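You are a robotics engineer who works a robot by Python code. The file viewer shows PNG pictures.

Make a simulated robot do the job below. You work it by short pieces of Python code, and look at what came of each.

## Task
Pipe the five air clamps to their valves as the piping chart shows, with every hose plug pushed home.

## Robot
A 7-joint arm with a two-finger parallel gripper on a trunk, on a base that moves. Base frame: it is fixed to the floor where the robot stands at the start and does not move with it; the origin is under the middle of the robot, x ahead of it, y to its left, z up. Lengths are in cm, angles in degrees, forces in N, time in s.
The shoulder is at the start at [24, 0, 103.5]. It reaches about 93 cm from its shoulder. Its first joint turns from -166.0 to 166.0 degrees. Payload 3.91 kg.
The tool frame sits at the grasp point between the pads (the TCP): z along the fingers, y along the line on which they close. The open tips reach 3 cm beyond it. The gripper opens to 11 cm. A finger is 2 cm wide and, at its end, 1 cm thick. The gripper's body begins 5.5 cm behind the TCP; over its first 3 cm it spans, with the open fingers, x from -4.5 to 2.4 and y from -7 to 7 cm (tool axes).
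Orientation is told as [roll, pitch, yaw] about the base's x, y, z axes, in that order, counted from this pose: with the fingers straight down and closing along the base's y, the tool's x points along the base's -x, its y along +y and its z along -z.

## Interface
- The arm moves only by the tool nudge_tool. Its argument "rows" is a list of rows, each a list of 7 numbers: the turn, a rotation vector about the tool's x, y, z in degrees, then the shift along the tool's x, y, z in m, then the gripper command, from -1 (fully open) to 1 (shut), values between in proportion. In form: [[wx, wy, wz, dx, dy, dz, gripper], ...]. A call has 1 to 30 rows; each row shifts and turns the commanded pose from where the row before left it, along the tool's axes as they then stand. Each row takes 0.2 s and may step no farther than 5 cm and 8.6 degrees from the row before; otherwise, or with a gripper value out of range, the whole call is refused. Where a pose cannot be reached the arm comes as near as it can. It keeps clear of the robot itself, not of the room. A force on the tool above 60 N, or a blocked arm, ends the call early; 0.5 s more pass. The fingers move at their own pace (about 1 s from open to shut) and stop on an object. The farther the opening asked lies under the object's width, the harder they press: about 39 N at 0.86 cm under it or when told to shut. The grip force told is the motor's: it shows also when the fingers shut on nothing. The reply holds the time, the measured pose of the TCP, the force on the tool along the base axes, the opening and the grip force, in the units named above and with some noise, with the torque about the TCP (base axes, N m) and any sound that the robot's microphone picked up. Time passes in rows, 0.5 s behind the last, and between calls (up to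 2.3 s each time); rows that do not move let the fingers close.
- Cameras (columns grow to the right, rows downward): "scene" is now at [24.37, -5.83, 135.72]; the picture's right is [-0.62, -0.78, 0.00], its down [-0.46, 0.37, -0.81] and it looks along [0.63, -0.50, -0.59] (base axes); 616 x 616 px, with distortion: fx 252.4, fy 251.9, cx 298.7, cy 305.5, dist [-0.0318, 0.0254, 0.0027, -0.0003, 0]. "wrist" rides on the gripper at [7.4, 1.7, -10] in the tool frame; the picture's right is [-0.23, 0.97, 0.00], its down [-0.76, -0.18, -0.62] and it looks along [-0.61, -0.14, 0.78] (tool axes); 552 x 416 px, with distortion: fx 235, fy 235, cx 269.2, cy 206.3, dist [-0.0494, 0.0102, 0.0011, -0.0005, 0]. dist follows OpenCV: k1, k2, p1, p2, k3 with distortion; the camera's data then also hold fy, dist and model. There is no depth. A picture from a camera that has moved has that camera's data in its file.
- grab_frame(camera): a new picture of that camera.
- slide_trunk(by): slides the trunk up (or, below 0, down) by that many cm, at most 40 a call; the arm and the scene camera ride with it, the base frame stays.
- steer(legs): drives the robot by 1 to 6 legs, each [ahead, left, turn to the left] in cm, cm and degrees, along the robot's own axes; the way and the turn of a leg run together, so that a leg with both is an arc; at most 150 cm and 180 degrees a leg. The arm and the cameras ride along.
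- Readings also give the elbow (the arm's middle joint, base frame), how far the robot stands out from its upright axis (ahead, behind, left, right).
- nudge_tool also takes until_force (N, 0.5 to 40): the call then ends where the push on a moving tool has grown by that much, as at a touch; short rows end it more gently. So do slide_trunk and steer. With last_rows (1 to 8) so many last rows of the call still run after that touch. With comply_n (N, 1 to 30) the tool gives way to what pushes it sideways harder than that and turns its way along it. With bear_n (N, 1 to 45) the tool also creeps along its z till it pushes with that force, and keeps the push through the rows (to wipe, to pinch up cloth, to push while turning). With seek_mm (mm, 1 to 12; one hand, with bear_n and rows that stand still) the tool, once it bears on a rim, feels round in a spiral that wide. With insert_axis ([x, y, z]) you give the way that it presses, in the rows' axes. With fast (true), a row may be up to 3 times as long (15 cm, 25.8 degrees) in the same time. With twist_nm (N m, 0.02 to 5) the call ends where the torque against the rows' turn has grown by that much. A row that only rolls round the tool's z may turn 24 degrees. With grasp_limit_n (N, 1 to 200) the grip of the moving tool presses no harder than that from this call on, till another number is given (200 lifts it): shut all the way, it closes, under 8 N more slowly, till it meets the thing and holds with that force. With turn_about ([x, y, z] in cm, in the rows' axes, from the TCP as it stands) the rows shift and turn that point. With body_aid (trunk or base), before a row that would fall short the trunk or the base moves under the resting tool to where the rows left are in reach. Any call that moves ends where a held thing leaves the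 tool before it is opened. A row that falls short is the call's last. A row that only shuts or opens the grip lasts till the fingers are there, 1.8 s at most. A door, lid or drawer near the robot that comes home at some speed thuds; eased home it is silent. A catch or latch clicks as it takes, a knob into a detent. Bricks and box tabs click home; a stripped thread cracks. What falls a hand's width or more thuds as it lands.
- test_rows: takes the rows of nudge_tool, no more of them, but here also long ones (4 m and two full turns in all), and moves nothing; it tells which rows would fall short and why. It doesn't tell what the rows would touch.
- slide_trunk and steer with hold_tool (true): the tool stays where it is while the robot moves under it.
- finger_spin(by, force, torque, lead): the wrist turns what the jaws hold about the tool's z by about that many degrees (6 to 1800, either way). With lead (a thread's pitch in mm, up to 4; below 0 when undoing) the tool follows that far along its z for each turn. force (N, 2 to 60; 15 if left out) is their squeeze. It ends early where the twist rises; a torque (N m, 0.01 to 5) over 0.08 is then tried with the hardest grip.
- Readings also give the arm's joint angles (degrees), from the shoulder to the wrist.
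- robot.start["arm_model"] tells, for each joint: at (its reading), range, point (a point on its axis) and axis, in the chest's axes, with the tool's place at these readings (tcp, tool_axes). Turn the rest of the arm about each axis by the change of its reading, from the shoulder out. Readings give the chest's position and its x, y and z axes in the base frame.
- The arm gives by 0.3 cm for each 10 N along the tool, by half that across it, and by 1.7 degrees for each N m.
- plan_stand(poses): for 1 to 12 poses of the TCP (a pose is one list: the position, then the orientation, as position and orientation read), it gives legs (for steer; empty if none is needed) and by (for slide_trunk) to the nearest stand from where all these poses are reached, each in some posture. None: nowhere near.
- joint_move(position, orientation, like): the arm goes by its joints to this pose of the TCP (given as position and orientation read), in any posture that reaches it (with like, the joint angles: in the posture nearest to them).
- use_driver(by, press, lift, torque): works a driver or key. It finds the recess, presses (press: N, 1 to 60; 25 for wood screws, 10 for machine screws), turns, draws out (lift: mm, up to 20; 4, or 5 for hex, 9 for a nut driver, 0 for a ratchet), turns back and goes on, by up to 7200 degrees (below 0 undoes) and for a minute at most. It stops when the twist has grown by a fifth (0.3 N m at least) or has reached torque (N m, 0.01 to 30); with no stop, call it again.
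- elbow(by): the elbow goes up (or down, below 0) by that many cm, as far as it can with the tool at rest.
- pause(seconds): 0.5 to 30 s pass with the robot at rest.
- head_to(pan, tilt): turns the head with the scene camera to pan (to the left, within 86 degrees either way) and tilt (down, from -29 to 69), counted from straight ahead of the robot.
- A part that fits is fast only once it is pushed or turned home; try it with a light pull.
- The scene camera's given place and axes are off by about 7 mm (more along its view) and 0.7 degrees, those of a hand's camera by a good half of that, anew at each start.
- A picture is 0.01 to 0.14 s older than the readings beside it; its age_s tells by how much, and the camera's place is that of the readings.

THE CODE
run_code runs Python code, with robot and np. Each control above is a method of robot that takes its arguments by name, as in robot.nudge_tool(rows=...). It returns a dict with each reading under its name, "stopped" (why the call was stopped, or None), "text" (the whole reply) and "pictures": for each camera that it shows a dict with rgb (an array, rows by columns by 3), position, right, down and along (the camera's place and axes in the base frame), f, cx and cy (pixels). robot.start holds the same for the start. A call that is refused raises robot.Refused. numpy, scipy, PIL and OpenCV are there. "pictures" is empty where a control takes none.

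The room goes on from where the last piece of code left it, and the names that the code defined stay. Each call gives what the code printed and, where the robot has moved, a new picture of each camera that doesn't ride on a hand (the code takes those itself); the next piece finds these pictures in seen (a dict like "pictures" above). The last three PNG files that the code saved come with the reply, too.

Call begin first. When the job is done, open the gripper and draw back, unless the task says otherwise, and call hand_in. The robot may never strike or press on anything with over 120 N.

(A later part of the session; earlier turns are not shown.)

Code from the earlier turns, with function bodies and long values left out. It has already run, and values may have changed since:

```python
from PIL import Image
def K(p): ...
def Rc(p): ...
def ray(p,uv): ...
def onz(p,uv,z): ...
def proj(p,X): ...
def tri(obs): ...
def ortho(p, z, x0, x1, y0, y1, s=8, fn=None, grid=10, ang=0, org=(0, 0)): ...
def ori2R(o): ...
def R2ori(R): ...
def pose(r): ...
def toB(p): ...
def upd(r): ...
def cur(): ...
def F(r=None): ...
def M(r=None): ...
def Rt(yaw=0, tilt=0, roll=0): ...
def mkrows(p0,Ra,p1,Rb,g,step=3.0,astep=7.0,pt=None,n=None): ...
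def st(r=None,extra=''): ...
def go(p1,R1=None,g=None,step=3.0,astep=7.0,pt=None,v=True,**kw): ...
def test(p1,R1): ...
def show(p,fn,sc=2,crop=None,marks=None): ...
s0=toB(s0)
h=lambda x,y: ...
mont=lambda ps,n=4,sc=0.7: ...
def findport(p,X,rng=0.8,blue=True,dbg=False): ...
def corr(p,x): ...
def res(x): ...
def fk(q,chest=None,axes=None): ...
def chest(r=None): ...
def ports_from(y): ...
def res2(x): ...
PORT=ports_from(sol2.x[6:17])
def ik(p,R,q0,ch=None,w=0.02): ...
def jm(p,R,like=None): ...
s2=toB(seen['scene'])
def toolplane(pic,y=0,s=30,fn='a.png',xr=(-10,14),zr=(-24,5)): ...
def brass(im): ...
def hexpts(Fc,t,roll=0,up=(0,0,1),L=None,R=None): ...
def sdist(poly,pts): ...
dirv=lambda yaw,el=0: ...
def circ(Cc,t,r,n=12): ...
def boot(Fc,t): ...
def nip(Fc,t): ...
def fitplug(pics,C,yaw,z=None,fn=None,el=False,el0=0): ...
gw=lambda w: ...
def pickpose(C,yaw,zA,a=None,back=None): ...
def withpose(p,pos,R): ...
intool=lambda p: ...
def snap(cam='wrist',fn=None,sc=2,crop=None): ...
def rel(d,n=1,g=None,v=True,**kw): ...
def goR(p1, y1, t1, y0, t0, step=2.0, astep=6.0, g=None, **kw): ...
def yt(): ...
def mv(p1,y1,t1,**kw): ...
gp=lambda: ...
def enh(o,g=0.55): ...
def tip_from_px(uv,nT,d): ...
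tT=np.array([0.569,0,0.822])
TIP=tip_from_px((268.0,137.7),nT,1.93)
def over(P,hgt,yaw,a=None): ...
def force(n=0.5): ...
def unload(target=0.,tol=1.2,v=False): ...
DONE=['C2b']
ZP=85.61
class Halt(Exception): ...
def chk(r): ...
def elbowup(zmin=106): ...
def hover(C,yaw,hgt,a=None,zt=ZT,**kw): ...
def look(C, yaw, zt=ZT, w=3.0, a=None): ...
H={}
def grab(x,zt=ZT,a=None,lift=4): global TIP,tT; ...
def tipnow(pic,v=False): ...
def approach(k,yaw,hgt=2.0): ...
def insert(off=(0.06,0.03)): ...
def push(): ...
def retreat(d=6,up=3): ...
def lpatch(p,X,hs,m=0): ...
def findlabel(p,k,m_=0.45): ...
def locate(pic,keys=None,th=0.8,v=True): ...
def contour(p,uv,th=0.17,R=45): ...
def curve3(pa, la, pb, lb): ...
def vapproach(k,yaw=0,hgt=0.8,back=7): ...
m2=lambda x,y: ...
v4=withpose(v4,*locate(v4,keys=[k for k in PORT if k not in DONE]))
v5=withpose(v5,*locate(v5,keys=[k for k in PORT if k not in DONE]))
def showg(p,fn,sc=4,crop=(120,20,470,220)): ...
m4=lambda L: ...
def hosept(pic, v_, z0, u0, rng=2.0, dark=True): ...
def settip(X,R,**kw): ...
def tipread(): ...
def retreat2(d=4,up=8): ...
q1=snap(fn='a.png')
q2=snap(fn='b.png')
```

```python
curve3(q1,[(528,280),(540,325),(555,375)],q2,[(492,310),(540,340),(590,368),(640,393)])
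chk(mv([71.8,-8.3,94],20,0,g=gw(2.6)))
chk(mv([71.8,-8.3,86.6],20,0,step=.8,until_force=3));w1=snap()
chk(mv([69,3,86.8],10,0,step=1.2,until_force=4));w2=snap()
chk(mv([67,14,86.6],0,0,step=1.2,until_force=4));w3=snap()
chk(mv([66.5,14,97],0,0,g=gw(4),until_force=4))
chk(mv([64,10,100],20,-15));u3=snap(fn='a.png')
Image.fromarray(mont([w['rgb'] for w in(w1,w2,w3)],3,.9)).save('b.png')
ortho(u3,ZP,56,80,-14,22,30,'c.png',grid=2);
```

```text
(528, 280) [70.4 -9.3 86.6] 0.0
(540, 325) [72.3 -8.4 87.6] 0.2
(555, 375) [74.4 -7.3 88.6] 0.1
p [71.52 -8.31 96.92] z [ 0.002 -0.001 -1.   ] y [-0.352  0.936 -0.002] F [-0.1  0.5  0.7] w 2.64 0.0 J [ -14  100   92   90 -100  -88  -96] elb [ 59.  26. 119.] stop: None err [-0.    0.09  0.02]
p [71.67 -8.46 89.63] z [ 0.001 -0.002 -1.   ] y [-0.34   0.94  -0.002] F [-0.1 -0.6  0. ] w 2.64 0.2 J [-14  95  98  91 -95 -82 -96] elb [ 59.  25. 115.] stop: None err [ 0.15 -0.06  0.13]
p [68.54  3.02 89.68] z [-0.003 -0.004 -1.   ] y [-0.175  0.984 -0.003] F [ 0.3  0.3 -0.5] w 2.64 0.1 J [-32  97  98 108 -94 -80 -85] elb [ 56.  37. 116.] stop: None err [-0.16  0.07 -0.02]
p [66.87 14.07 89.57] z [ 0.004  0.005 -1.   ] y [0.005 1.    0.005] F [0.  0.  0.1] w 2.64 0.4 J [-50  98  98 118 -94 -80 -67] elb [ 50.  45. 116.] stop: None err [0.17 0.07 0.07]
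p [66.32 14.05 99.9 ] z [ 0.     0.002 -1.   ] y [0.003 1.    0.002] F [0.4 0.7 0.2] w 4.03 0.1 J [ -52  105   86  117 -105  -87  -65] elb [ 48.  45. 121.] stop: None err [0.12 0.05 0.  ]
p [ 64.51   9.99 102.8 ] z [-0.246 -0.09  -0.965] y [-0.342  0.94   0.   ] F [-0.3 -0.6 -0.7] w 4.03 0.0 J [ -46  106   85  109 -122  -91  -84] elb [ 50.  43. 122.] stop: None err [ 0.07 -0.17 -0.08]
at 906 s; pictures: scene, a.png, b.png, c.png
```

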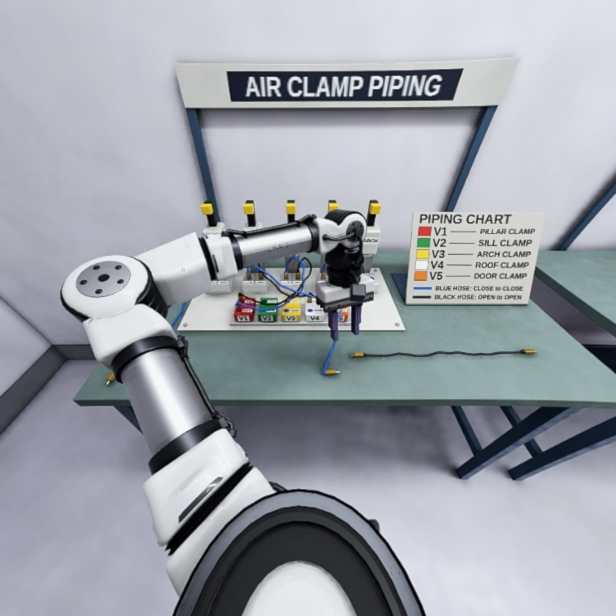

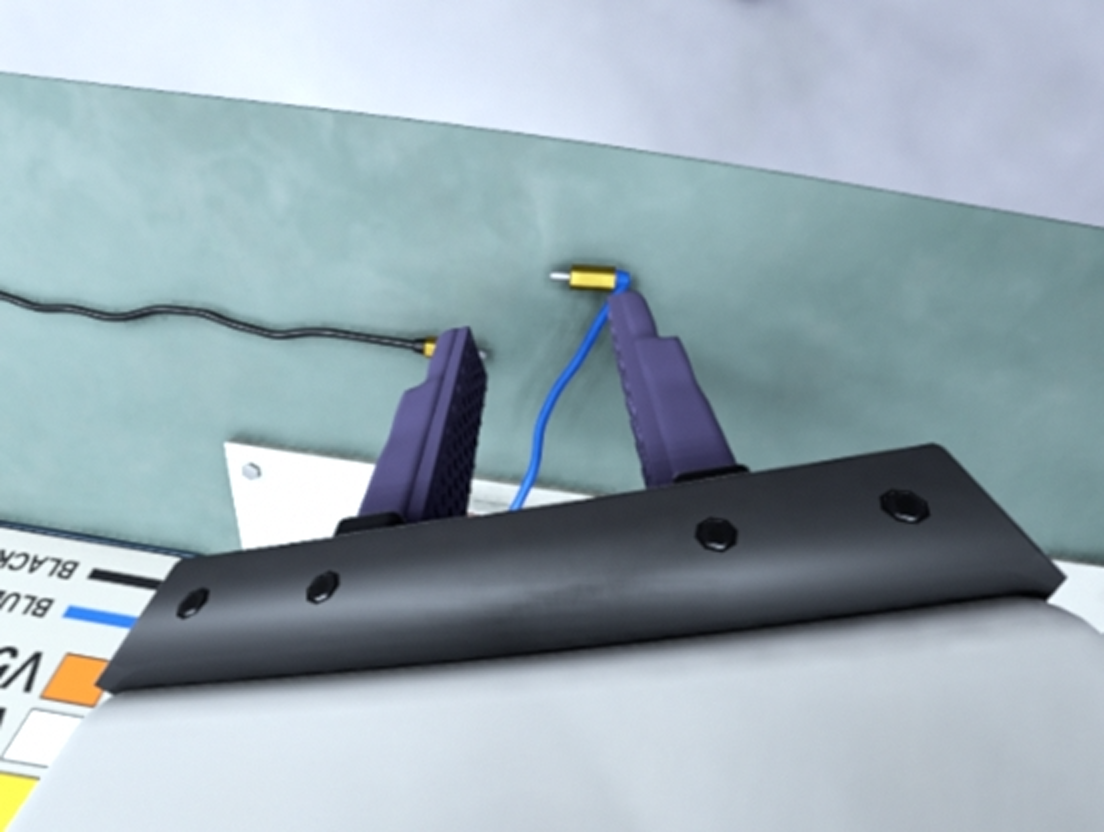

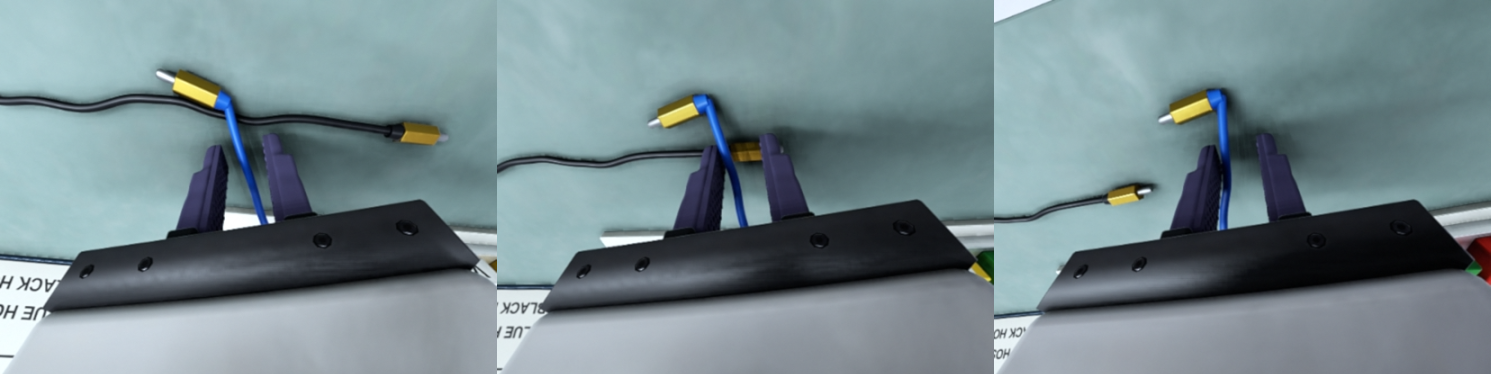

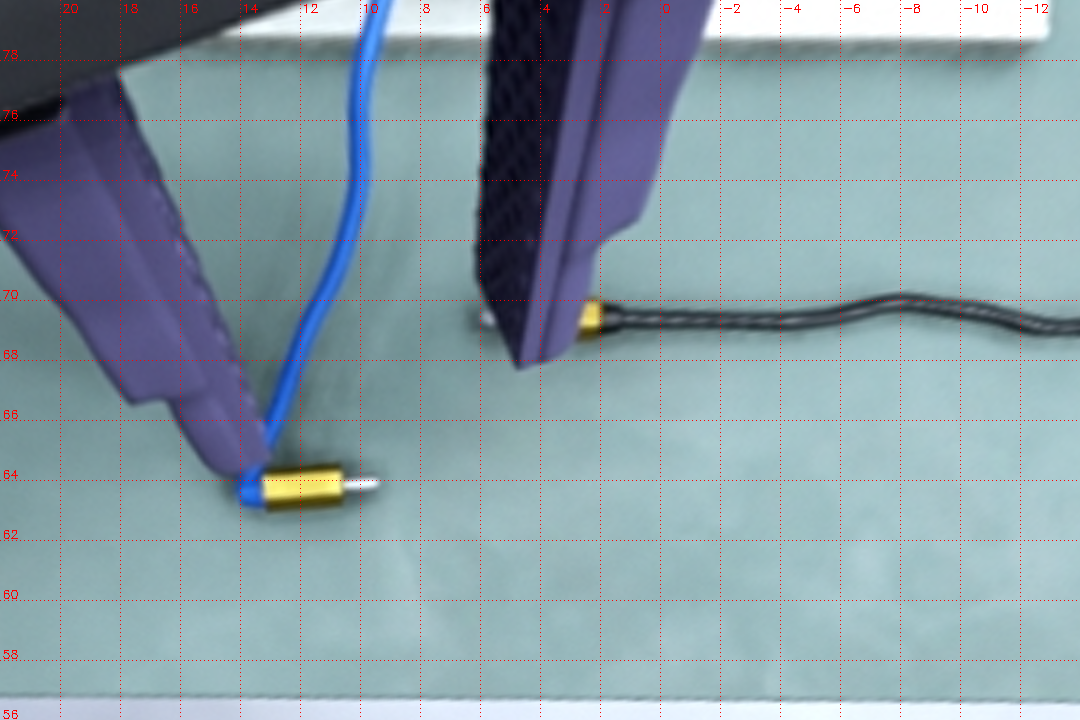

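```python
def survey(v_=16,crop=(120,20,470,240)):
    global v4,v5
    chk(mv([76,v_,112],0,0,g=-1));chk(mv([84,v_,111],0,0));upd(robot.pause(seconds=.5))
    v4=snap();v4=withpose(v4,*locate(v4,keys=[k for k in PORT if k not in DONE],v=False))
    chk(mv([73,v_,110],0,15));chk(mv([72,v_,101],0,40));upd(robot.pause(seconds=.5))
    v5=snap();v5=withpose(v5,*locate(v5,keys=[k for k in PORT if k not in DONE],v=False))
    showg(v4,'a.png',4,crop);showg(v5,'b.png',4,crop)
survey(14)
```

```text
p [ 75.56  14.14 115.06] z [ 0.002 -0.005 -1.   ] y [-0.005  1.    -0.005] F [ 0.4 -0.  -0.8] w 11.01 0.0 J [ -41  113   78   87 -113 -102  -51] elb [ 51.  39. 126.] stop: None err [-0.14  0.14  0.16]
p [ 83.72  13.99 113.86] z [-0.002  0.003 -1.   ] y [0.003 1.    0.003] F [ 0.4 -0.5 -0.2] w 11.01 0.1 J [ -29  111   84   66 -107 -104  -40] elb [ 55.  34. 125.] stop: None err [ 0.02 -0.01 -0.04]
p [ 71.98  13.99 112.65] z [ 0.261  0.005 -0.965] y [0.    1.    0.005] F [-0.   0.6 -0.4] w 11.01 0.1 J [ -50  110   72  109 -101  -92  -62] elb [ 48.  44. 125.] stop: None err [ 0.02 -0.01 -0.07]
p [ 69.84  13.95 103.04] z [ 0.643 -0.001 -0.766] y [-0.004  1.    -0.005] F [0.1 0.3 0. ] w 11.01 0.1 J [-59 104  84 135 -65 -77 -83] elb [ 45.  48. 122.] stop: None err [-0.07 -0.05  0.01]
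at 914 s; pictures: scene, a.png, b.png
```

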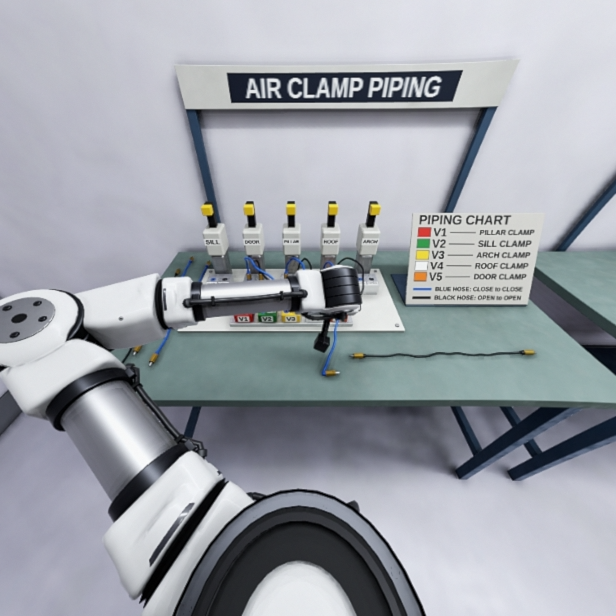

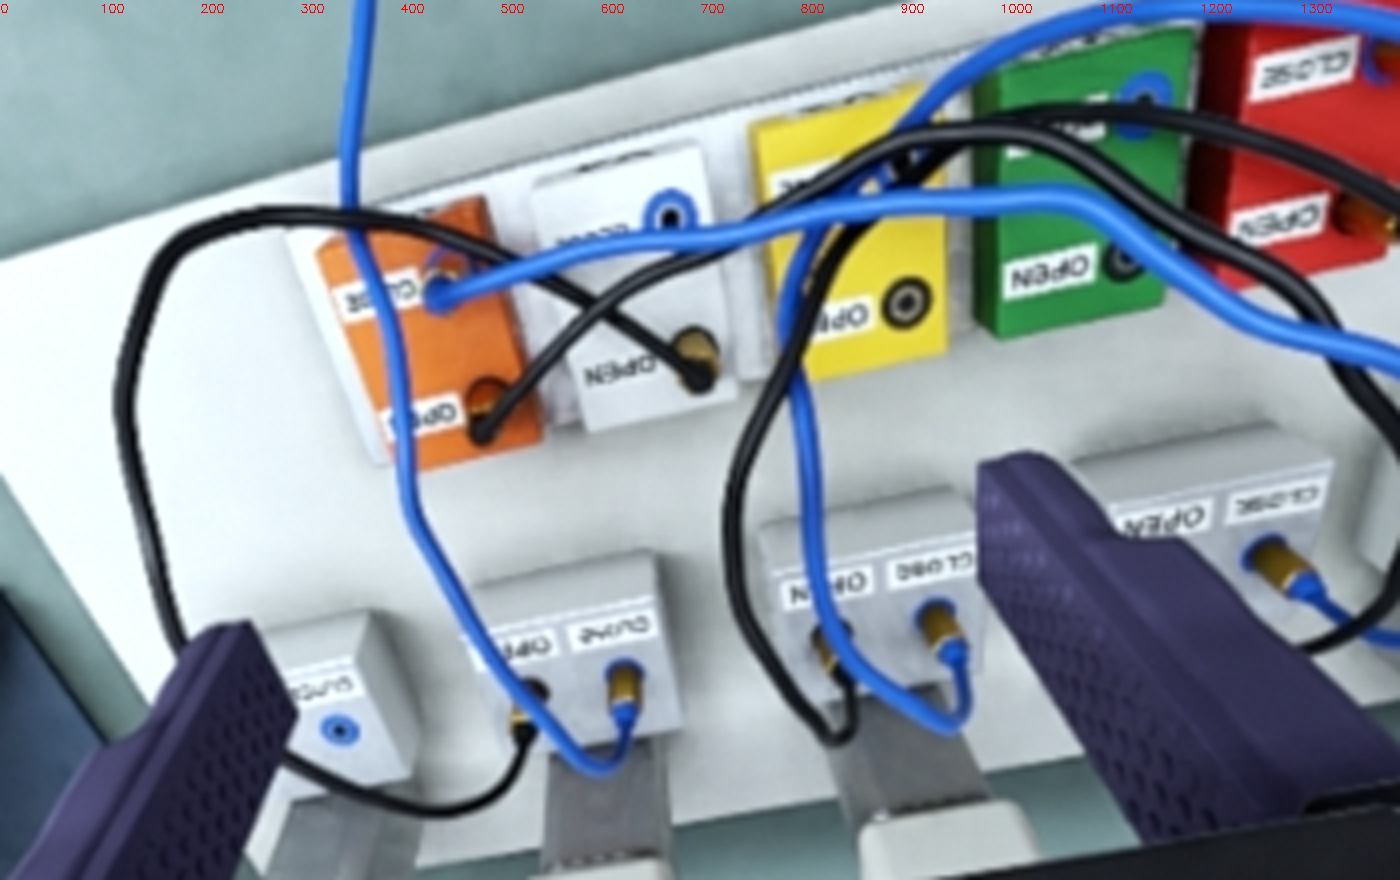

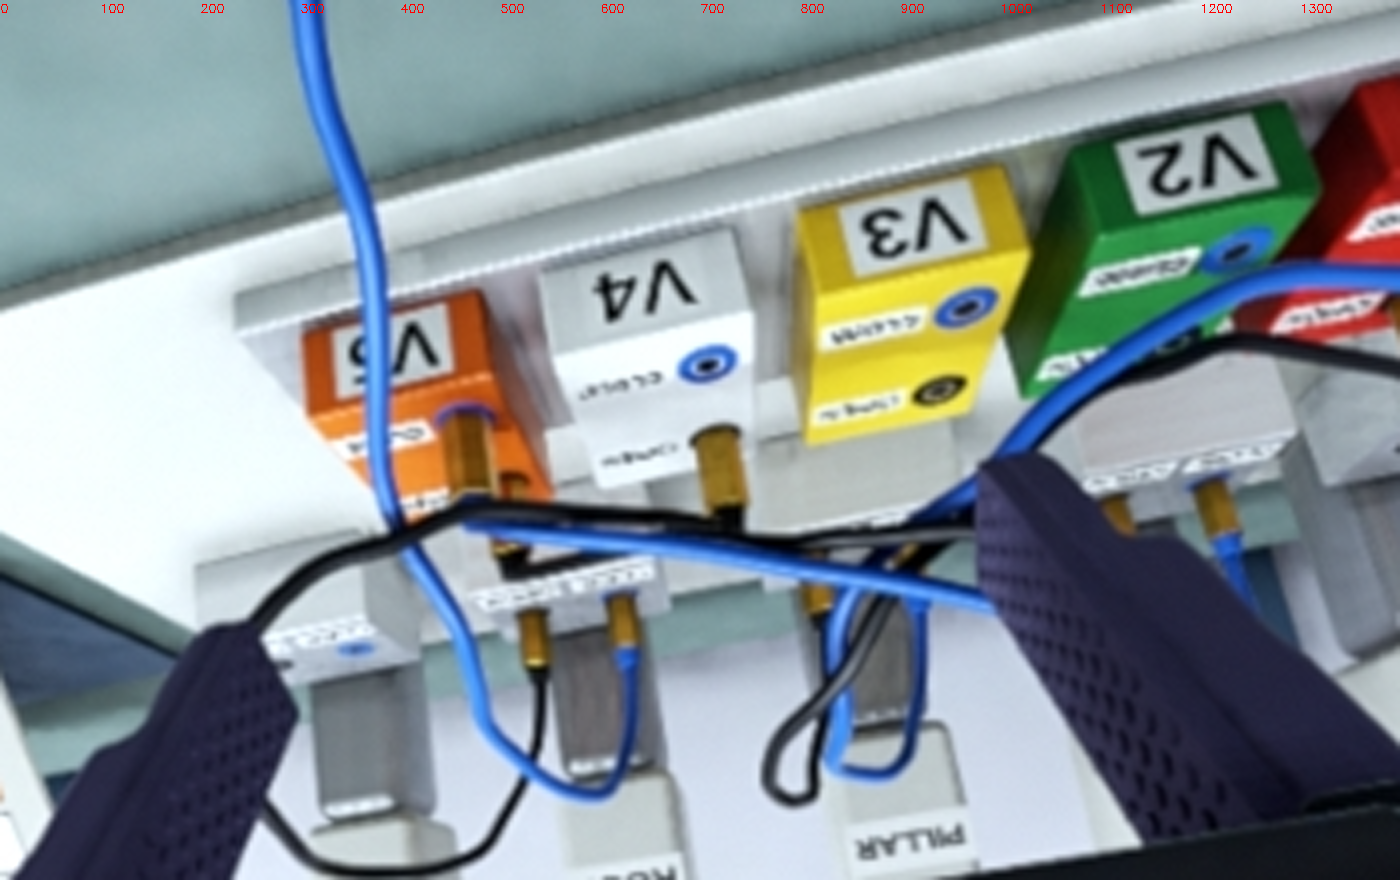

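```python
x0,rms=fitplug([u3],np.array([63.8,12,ZP]),-86,z=ZP);print(x0,rms)
chk(mv([68,14,106],30,10,g=gw(2.4)));chk(mv([64,14,100],94,-30))
x=look(x0[:3],x0[3],w=2.4)
grab(x)
Image.open('b.png').save('c.png')
chk(mv([68,15,96],60,-10,until_force=8));chk(mv([73,17,98],15,35,until_force=8))
vapproach('V4b',hgt=0.5,back=5)
```

```text
[ 63.767  11.902  85.61  -85.726  -0.14   -0.009   0.   ] 0.19
p [ 67.37  13.61 108.88] z [ 0.153  0.085 -0.984] y [-0.502  0.865 -0.003] F [-0.4 -0.6  0.1] w 2.39 0.0 J [ -50  109   75  115 -103  -96  -98] elb [ 48.  44. 125.] stop: None err [0.06 0.01 0.08]
p [ 63.88  15.28 102.52] z [ 0.027 -0.498 -0.867] y [-0.998 -0.062  0.005] F [ 0.3 -0.1 -0.1] w 2.39 0.0 J [ -69   93   78  123 -115  -72 -147] elb [ 40.  53. 115.] stop: None err [-0.03  0.09 -0.14]
p [63.82 13.66 94.86] z [ 0.06  -0.706 -0.706] y [-0.997 -0.083 -0.002] F [-0.2  0.5  0.2] w 2.39 0.1 J [ -74   80   88  125 -110  -62 -139] elb [ 37.  53. 105.] stop: None err [ 0.19 -0.15  0.03]
fit1 [ 63.725  11.953  85.61  -86.332  -0.784  -0.643  -0.   ] 0.27
p [63.39 13.91 90.29] z [ 0.045 -0.707 -0.706] y [-0.998 -0.065  0.001] F [-0.4 -0.   0.5] w 2.39 0.2 J [ -74   85  100  124 -113  -50 -130] elb [ 37.  54. 109.] stop: None err [-0.21  0.04 -0.04]
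fit2 [ 63.523  12.016  85.61  -85.265   1.168   0.045  -0.   ] 0.23
touch A [63.598 12.483 85.559] True
Traceback (most recent call last):
  File "code85", line 5, in <module>
    grab(x)
    ~~~~^^^
  File "code32", line 30, in grab
    if not r['stopped'] or abs(A[2]-zt)>0.22: snap(fn='a.png');raise Halt('odd touch')
                                                               ^^^^^^^^^^^^^^^^^^^^^^^
Halt: odd touch
at 925 s; pictures: scene, a.png
```

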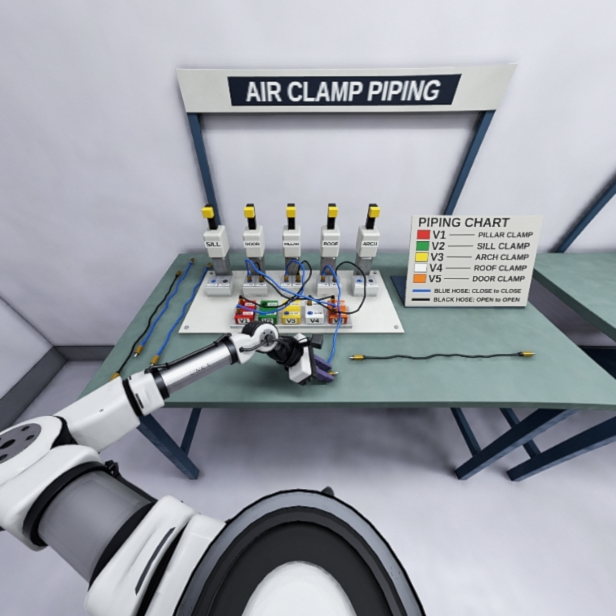

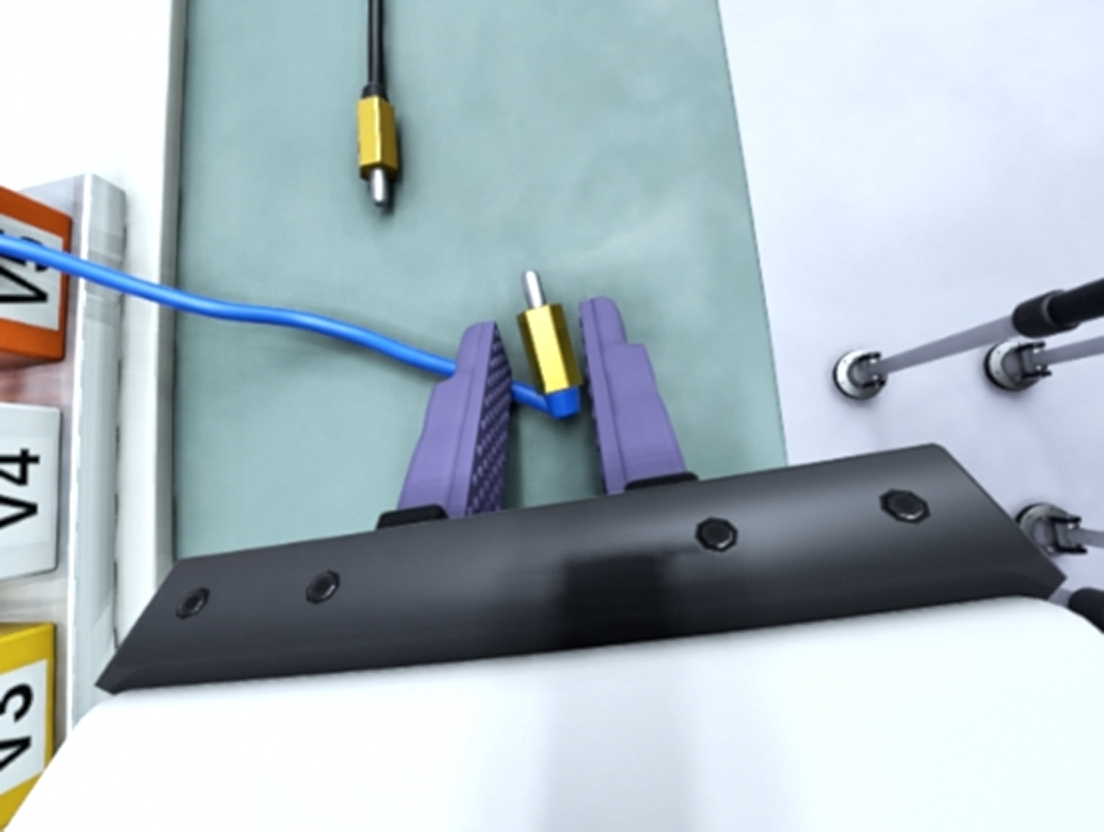

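```python
chk(rel([0,0,4],4,v=False));p2=snap();x,rms=fitplug([p2],x[:3],x[3],z=ZP);print(x,rms)
t=dirv(x[3]);Cg=x[:3]+0.8*t;Bt=x[:3]-2.1*t;y0=x[3]+180
chk(mv([Cg[0],Cg[1],90],y0,0));elbowup()
chk(mv([Cg[0],Cg[1],85.35],y0,0,step=.7,until_force=4));w1=snap()
rel([0,0,0],1,g=gw(1.1));w2=snap()
for d in(-20,-40,-60):
    G=Bt+2.9*dirv(x[3]+d)+[0.6*d/-60,0,0];chk(mv([G[0],G[1],85.5],y0+d,0,until_force=5))
chk(rel([0,0,-.2],2,v=False));rel([0,0,0],1,g=gw(2.6));w3=snap()
chk(rel([0,0,6],4));w4=snap()
x0,rms=fitplug([w4],np.r_[(G-0.8*dirv(x[3]-60))[:2],ZP],x[3]-60,z=ZP);print(x0,rms)
Image.fromarray(mont([w['rgb'] for w in(w1,w2,w3,w4)],2,1.1)).save('b.png')
```

```text
[ 63.465  12.104  85.61  -80.3     0.55    0.045  -0.   ] 0.34
p [63.74 11.01 92.86] z [ 0.003  0.006 -1.   ] y [-0.987 -0.163 -0.003] F [ 0.1 -0.2 -0.3] w 2.39 0.0 J [ -46  111  101  123 -102  -70 -172] elb [ 50.  42. 125.] stop: None err [ 0.09 -0.01 -0.04]
p [63.6  10.86 88.15] z [ 0.001 -0.005 -1.   ] y [-0.985 -0.17  -0.   ] F [-0.   0.9  0.1] w 2.39 0.1 J [ -42  114  112  122 -101  -59 -173] elb [ 51.  40. 127.] stop: None err [-0.05 -0.16 -0.1 ]
p [63.59 11.06 88.33] z [ 0.001 -0.005 -1.   ] y [-0.985 -0.172  0.   ] F [-0.5  0.   0.9] w 1.4 11.1 J [ -42  114  112  122 -101  -59 -172] elb [ 51.  40. 127.] stop: None 
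p [62.88 10.96 88.24] z [ 0.002  0.001 -1.   ] y [-0.984  0.177 -0.002] F [-0.5  0.4  0.5] w 1.4 11.3 J [ -45  108  107  124  -96  -67 -155] elb [ 51.  42. 123.] stop: None err [ 0.14 -0.06 -0.16]
p [61.76 11.38 88.42] z [-0.002 -0.001 -1.   ] y [-0.863  0.506  0.002] F [ 0.8 -0.2 -1. ] w 1.4 11.8 J [ -46  107  106  126  -95  -68 -136] elb [ 50.  43. 122.] stop: None err [-0.13 -0.03  0.02]
p [61.23 12.18 88.56] z [-0.004  0.002 -1.   ] y [-0.637  0.771  0.003] F [ 0.2 -0.7 -0.2] w 1.4 11.6 J [ -48  107  106  127  -95  -68 -115] elb [ 50.  44. 122.] stop: None err [-0.02  0.05  0.16]
p [61.42 12.15 88.37] z [-0.002  0.003 -1.   ] y [-0.639  0.769  0.003] F [ 0.1  1.1 -0.1] w 2.61 0.1 J [ -48  107  106  127  -95  -68 -116] elb [ 50.  44. 122.] stop: None 
p [61.1  12.11 94.3 ] z [-0.002  0.003 -1.   ] y [-0.639  0.769  0.003] F [ 0.2  1.  -1.2] w 2.61 0.0 J [ -51  108   96  127 -101  -75 -114] elb [ 48.  45. 124.] stop: None 
[  62.019   13.006   85.61  -140.593    0.537    0.227    0.   ] 0.2
at 938 s; pictures: scene, b.png
```

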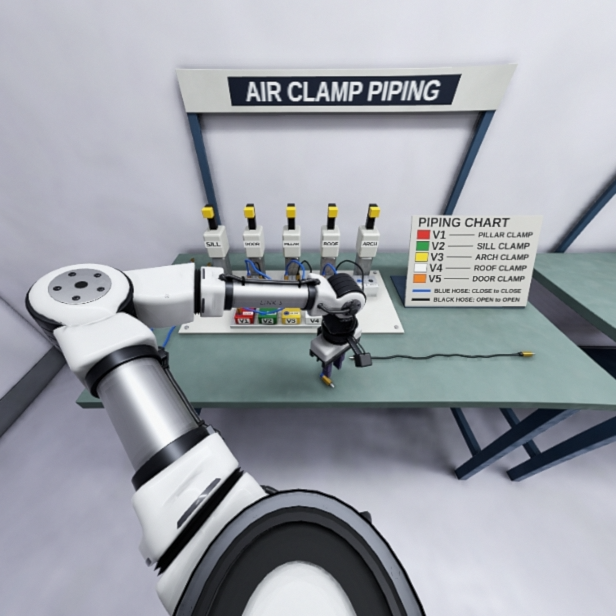

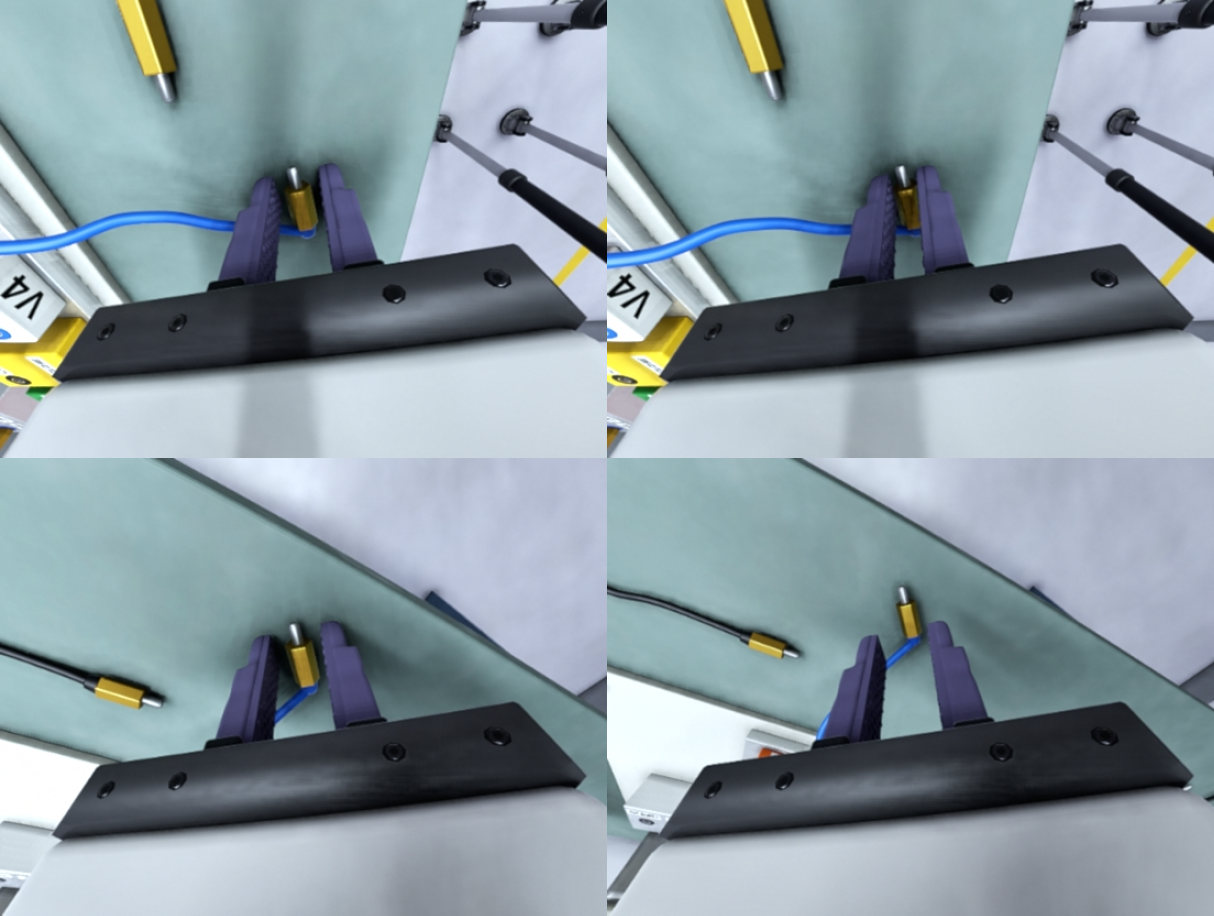

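```python
x=look(x0[:3],x0[3],w=2.4)
grab(x)
Image.open('b.png').save('c.png')
chk(mv([66,15,96],30,-10,until_force=8));chk(mv([73,17,98],10,35,until_force=8))
vapproach('V4b',hgt=0.5,back=5)
```

```text
p [63.7  14.24 94.7 ] z [-0.549 -0.448 -0.706] y [-0.632  0.775 -0.001] F [-0.2  0.1  0.2] w 2.38 0.2 J [ -54   88   94  101 -132  -90  -85] elb [ 48.  47. 111.] stop: None err [ 0.2   0.02 -0.13]
fit1 [  62.138   12.946   85.61  -140.697    1.091    0.228   -0.   ] 0.23
p [63.55 14.06 90.3 ] z [-0.55  -0.447 -0.706] y [-0.631  0.776 -0.   ] F [-0.2 -0.6  0.3] w 2.38 0.1 J [ -54   84   97  100 -128  -89  -83] elb [ 48.  47. 109.] stop: None err [-0.07 -0.1  -0.03]
fit2 [  61.754   13.227   85.61  -139.966  -24.238   -4.715   -0.   ] 0.41
touch A [62.19  13.726 85.022] True
in tool [0.81  0.026 3.948] [ 0.707 -0.014  0.707] roll -21.0 0.18
p [63.18 14.54 92.02] z [-0.542 -0.454 -0.707] y [-0.643  0.766  0.001] F [ 0.6 -0.3 -1.1] w 1.32 39.1 J [ -55   84   95  102 -128  -90  -85] elb [ 47.  48. 109.] stop: None 
p [66.14 14.98 98.86] z [-0.144 -0.087 -0.986] y [-0.506  0.862 -0.002] F [0.2 0.6 0.1] w 1.32 39.1 J [ -53  102   88  113 -111  -87  -90] elb [ 48.  46. 120.] stop: None err [-0.04 -0.13 -0.05]
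p [ 71.21  16.84 100.08] z [ 0.566  0.095 -0.819] y [-0.168  0.986 -0.001] F [-0.4 -0.4  0.3] w 1.32 38.4 J [-58 106  90 131 -66 -76 -90] elb [ 45.  48. 122.] stop: None err [ 0.09  0.17 -0.12]
p [ 73.24  16.69 100.77] z [ 0.708  0.008 -0.706] y [-0.007  1.     0.005] F [-1.2 -0.5  0.8] w 1.32 38.6 J [-61 105  92 133 -54 -69 -85] elb [ 44.  49. 122.] stop: None err [-0.04  0.08 -0.06]
p [80.13 16.72 95.83] z [ 0.706  0.005 -0.708] y [-0.004  1.     0.004] F [-0.5  0.5 -0.8] w 1.32 39.4 J [-54  99 100 120 -47 -64 -82] elb [ 48.  47. 118.] stop: None 
locate V2b:0.88 V3b:0.84 V3k:0.86 V4b:0.84 LV2b:0.79 LV2k:0.79 LV3b:0.88 LV3k:0.80 LV4b:0.78 LV4k:0.77 d [-0.02 -0.03  0.02] [-0.05 -0.09  0.  ] maxres 0.2
tip [0.051 0.098 0.52 ]
at 960 s; pictures: scene, c.png, b.png, a.png
```

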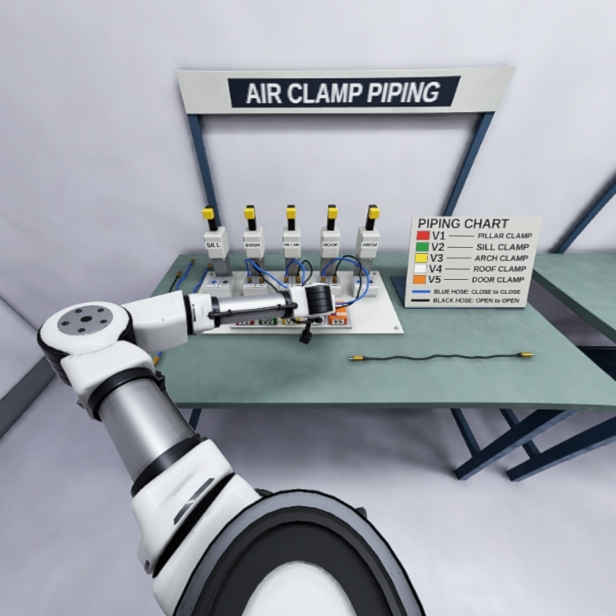

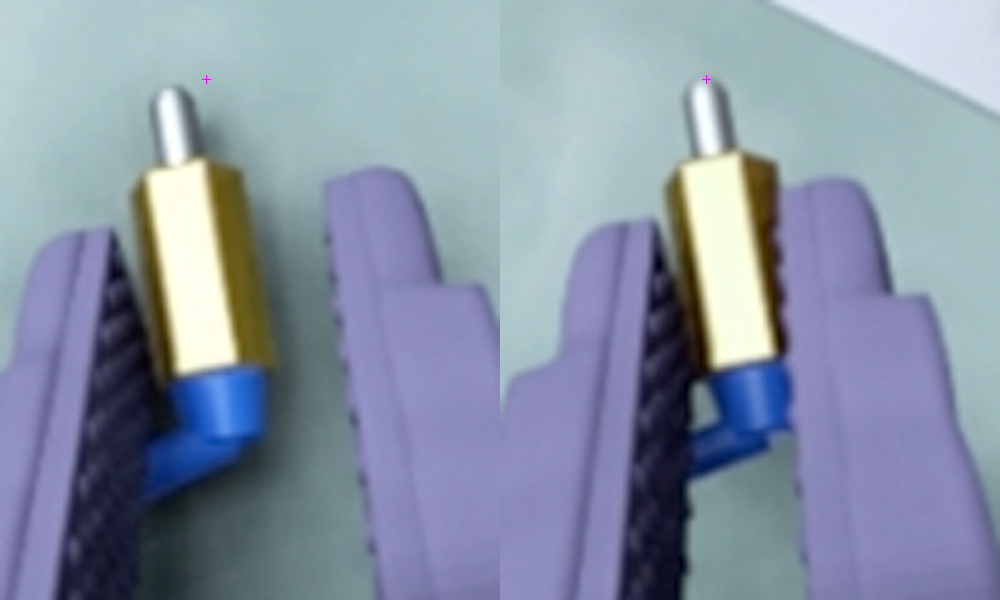

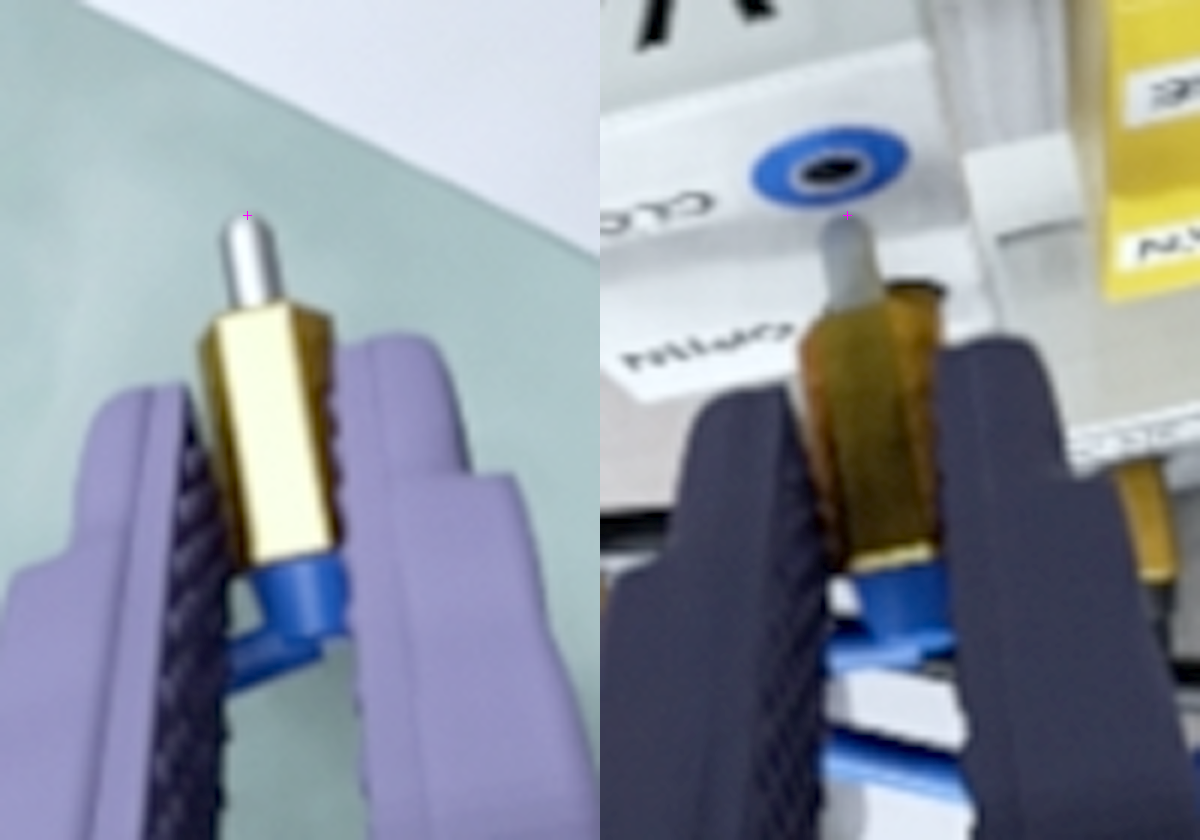

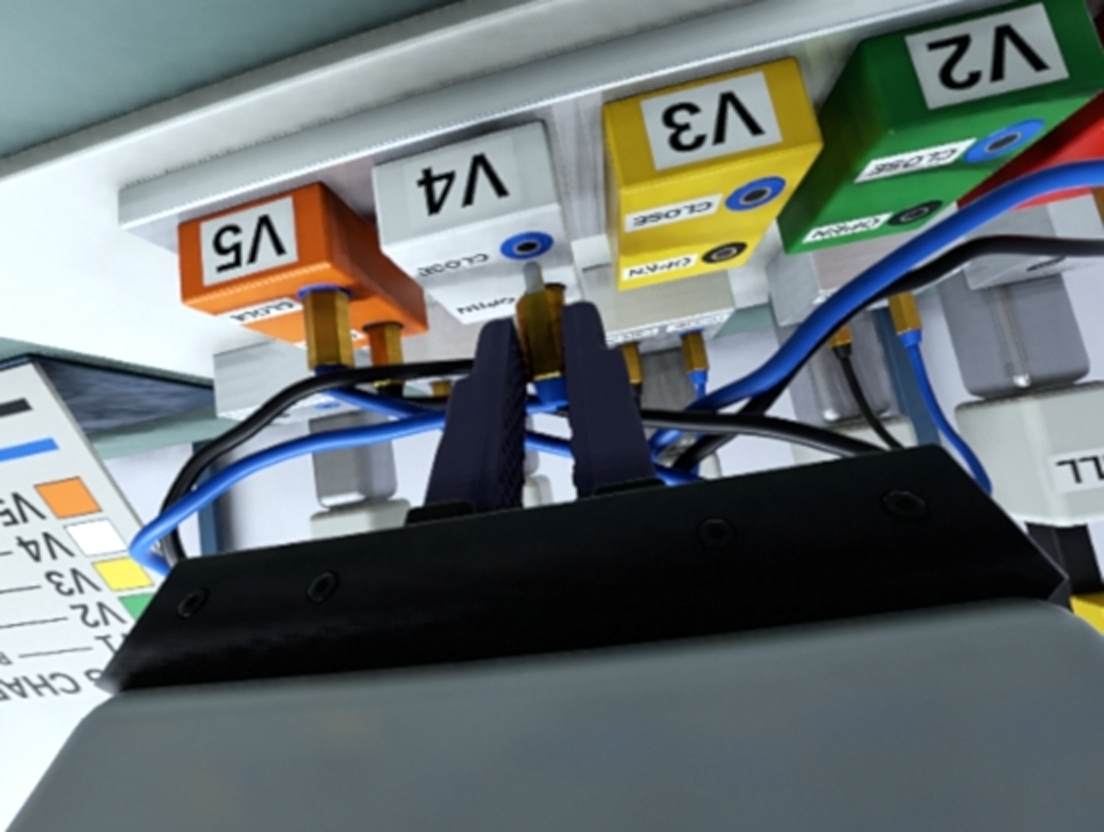

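```python
TIP=TIP-0.12*tT
insert(off=(0.07,0.03));retreat2(5,7);
chk(mv([72,14,114],0,10,until_force=6))
v3=snap(fn='a.png')
chk(mv([66,44,110],0,0))
sc=snap('scene','c.png',4,(130,220,450,400))
```

```text
at mouth [ 0.039 -0.012  0.496]
first touch [ 0.163  0.043 -0.497] [ 0.834  1.116 -1.5  ]
  push [-1.1  0.4  6.5] -0.82
HEARD snap
  push [0.1 0.3 8.8] -1.16
  push [ 0.3  1.1 18.6] -1.32
pushed [ 0.13   0.041 -1.236]
pull [-1.464  0.26  -3.   ] [ 0.141  0.033 -1.242]
p [ 73.52  16.64 105.02] z [ 0.701  0.008 -0.713] y [-0.007  1.     0.005] F [-0.3 -0.2 -0.4] w 2.85 0.1 J [-62 107  86 131 -61 -70 -81] elb [ 43.  49. 124.] stop: None 
p [ 71.29  14.1  116.64] z [ 0.182 -0.004 -0.983] y [ 0.002  1.    -0.003] F [-0.2 -0.1  0.3] w 2.85 0.0 J [ -49  110   70  104 -106  -98  -60] elb [ 48.  43. 127.] stop: None err [ 0.09  0.1  -0.16]
p [ 65.6   43.97 113.04] z [-0.007 -0.005 -1.   ] y [-0.002  1.    -0.005] F [-0.6  0.6  0.4] w 2.85 0.0 J [ -81  106   72   98 -109 -105  -22] elb [ 32.  53. 123.] stop: None err [-0.1  -0.03  0.14]
at 994 s; pictures: scene, b.png, a.png, c.png
```

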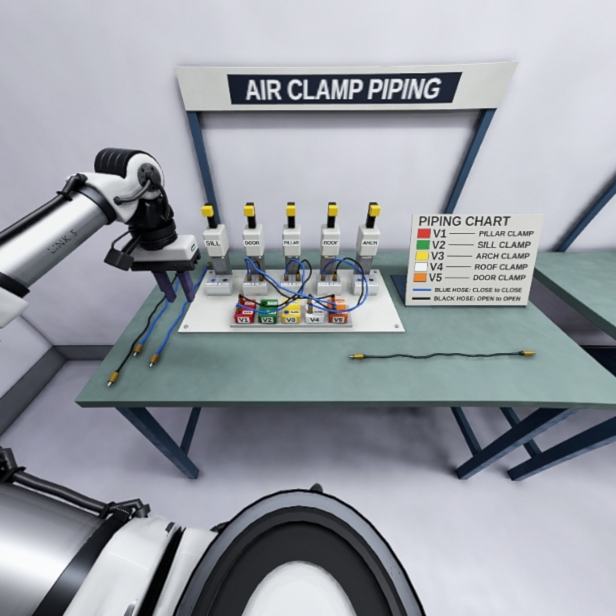

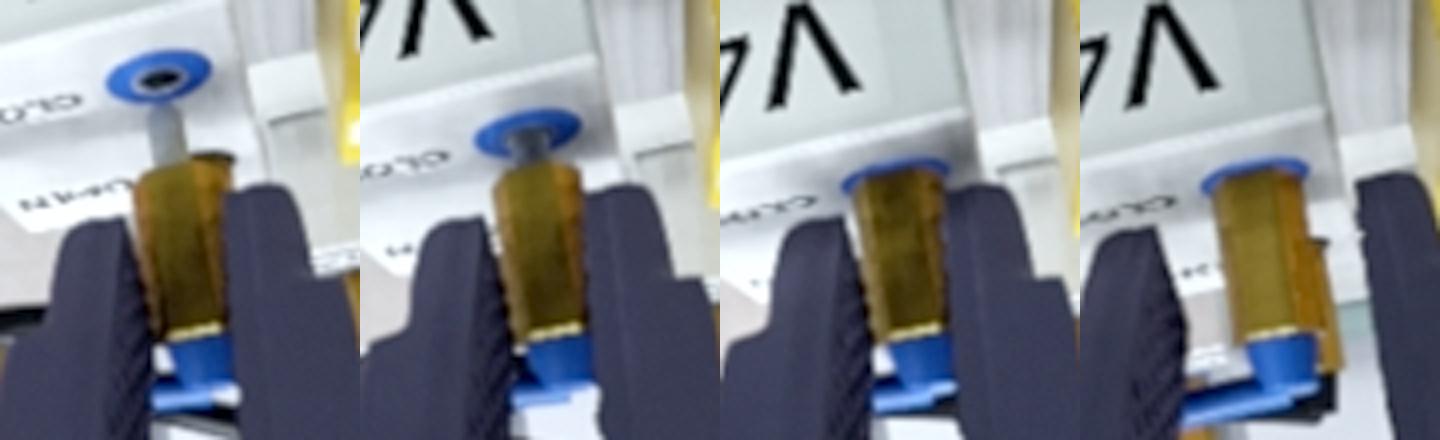

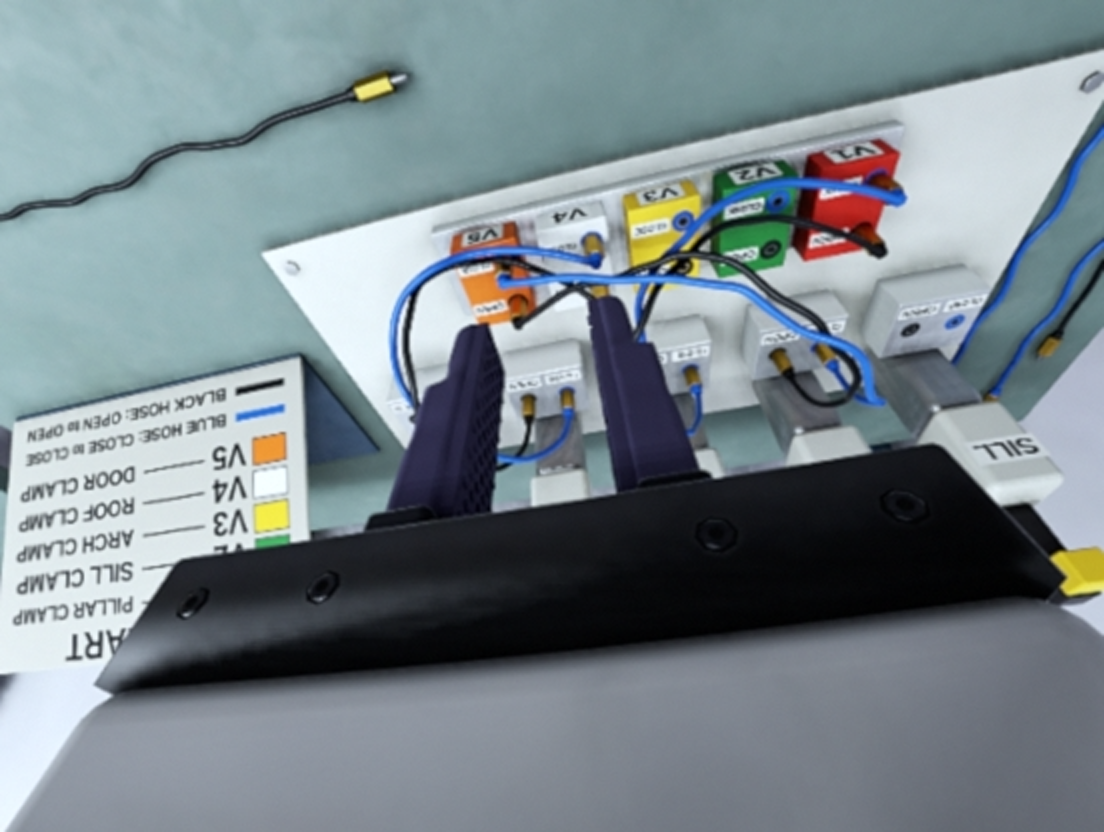

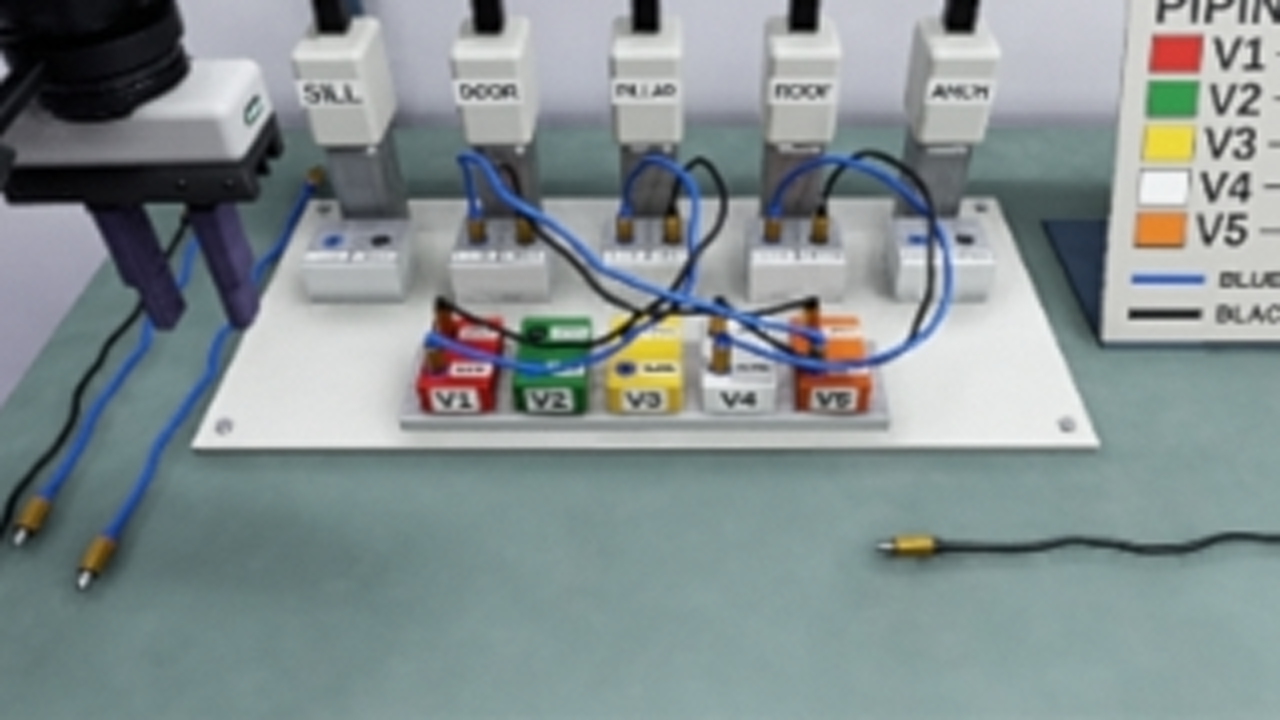

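```python
print(tri([(s0,(346.5,213)),(s2,(421,184.5)),(toB(seen['scene']),(412,214))]))
print(onz(s2,(413,285),85.3))
ANG=35;BACK=1.65
chk(mv([66,10,108],-60,-10))
x=look([69.4,3.5,ZP],90,w=2.6)
grab(x)
Image.open('b.png').save('c.png')
chk(mv([68,12,100],-90,-30));chk(mv([68,20,104],-60,0));chk(mv([76,4,108],-20,35));chk(mv([88,-6,108],0,35,until_force=6))
snap(fn='b.png');sc=snap('scene','a.png',3,(200,190,600,420))
```

```text
(array([106.985, -16.859, 111.38 ]), [array([-0.2, -0.1]), array([-0. ,  0.4]), array([ 0.2, -0.2])])
[ 90.904 -16.784  85.3  ]
p [ 66.03   9.67 110.69] z [-0.082  0.155 -0.984] y [0.864 0.503 0.007] F [ 0.2  0.5 -0.5] w 2.85 0.1 J [ -39  110   77  105 -114 -107  -10] elb [ 52.  39. 125.] stop: None err [-0.07 -0.15 -0.22]
p [69.46  1.48 94.55] z [ 0.002  0.82  -0.572] y [ 1.    -0.007 -0.007] F [ 0.3  0.3 -0.7] w 2.62 0.0 J [   3  108  122   85 -102 -116   14] elb [ 58.  16. 122.] stop: None err [0.06 0.22 0.01]
fit1 [69.389  3.377 85.61  90.928  0.673  0.512 -0.   ] 0.25
p [69.36  1.01 90.12] z [-0.013  0.82  -0.572] y [1.    0.016 0.001] F [-0.1  0.7 -1.5] w 2.62 0.1 J [   5  104  124   82 -100 -113   12] elb [ 59.  14. 119.] stop: None err [-0.06 -0.14  0.08]
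fit2 [69.274  3.412 85.61  91.441  2.134  1.062 -0.   ] 0.34
touch A [69.199  3.017 85.014] True
in tool [0.447 0.022 3.993] [0.576 0.014 0.817] roll 3.0 0.46
p [69.22  1.26 91.45] z [-0.019  0.817 -0.576] y [1.    0.025 0.002] F [-0.9 -0.3 -0.1] w 1.33 39.2 J [   5  106  126   82 -103 -112   12] elb [ 59.  14. 121.] stop: None 
p [ 68.2   10.69 102.75] z [-0.005  0.505 -0.863] y [ 1.     0.003 -0.005] F [ 0.1 -0.7 -1.5] w 1.33 38.7 J [ -28  118  100  106 -106 -103   19] elb [ 54.  32. 129.] stop: None err [ 0.2  -0.12  0.09]
p [ 67.71  20.34 106.89] z [ 0.002 -0.003 -1.   ] y [0.866 0.5   0.   ] F [ 0.2 -0.2  0.5] w 1.33 39.2 J [ -60  110   80  112 -112  -91    6] elb [ 44.  47. 125.] stop: None err [-0.14  0.08 -0.01]
p [ 74.17   4.69 110.32] z [ 0.541 -0.203 -0.816] y [ 0.345  0.939 -0.004] F [-0.1  0.7 -0.3] w 1.33 39.0 J [-46 109  78 118 -83 -71 -58] elb [ 50.  42. 125.] stop: None err [-0.04  0.04  0.12]
p [ 86.09  -6.04 110.16] z [ 0.575  0.006 -0.818] y [-0.002  1.     0.006] F [-0.6  0.3 -0.6] w 1.33 39.3 J [-15 108  88  83 -74 -81 -70] elb [ 58.  26. 124.] stop: None err [ 0.   -0.04 -0.04]
at 1021 s; pictures: scene, c.png, b.png, a.png
```

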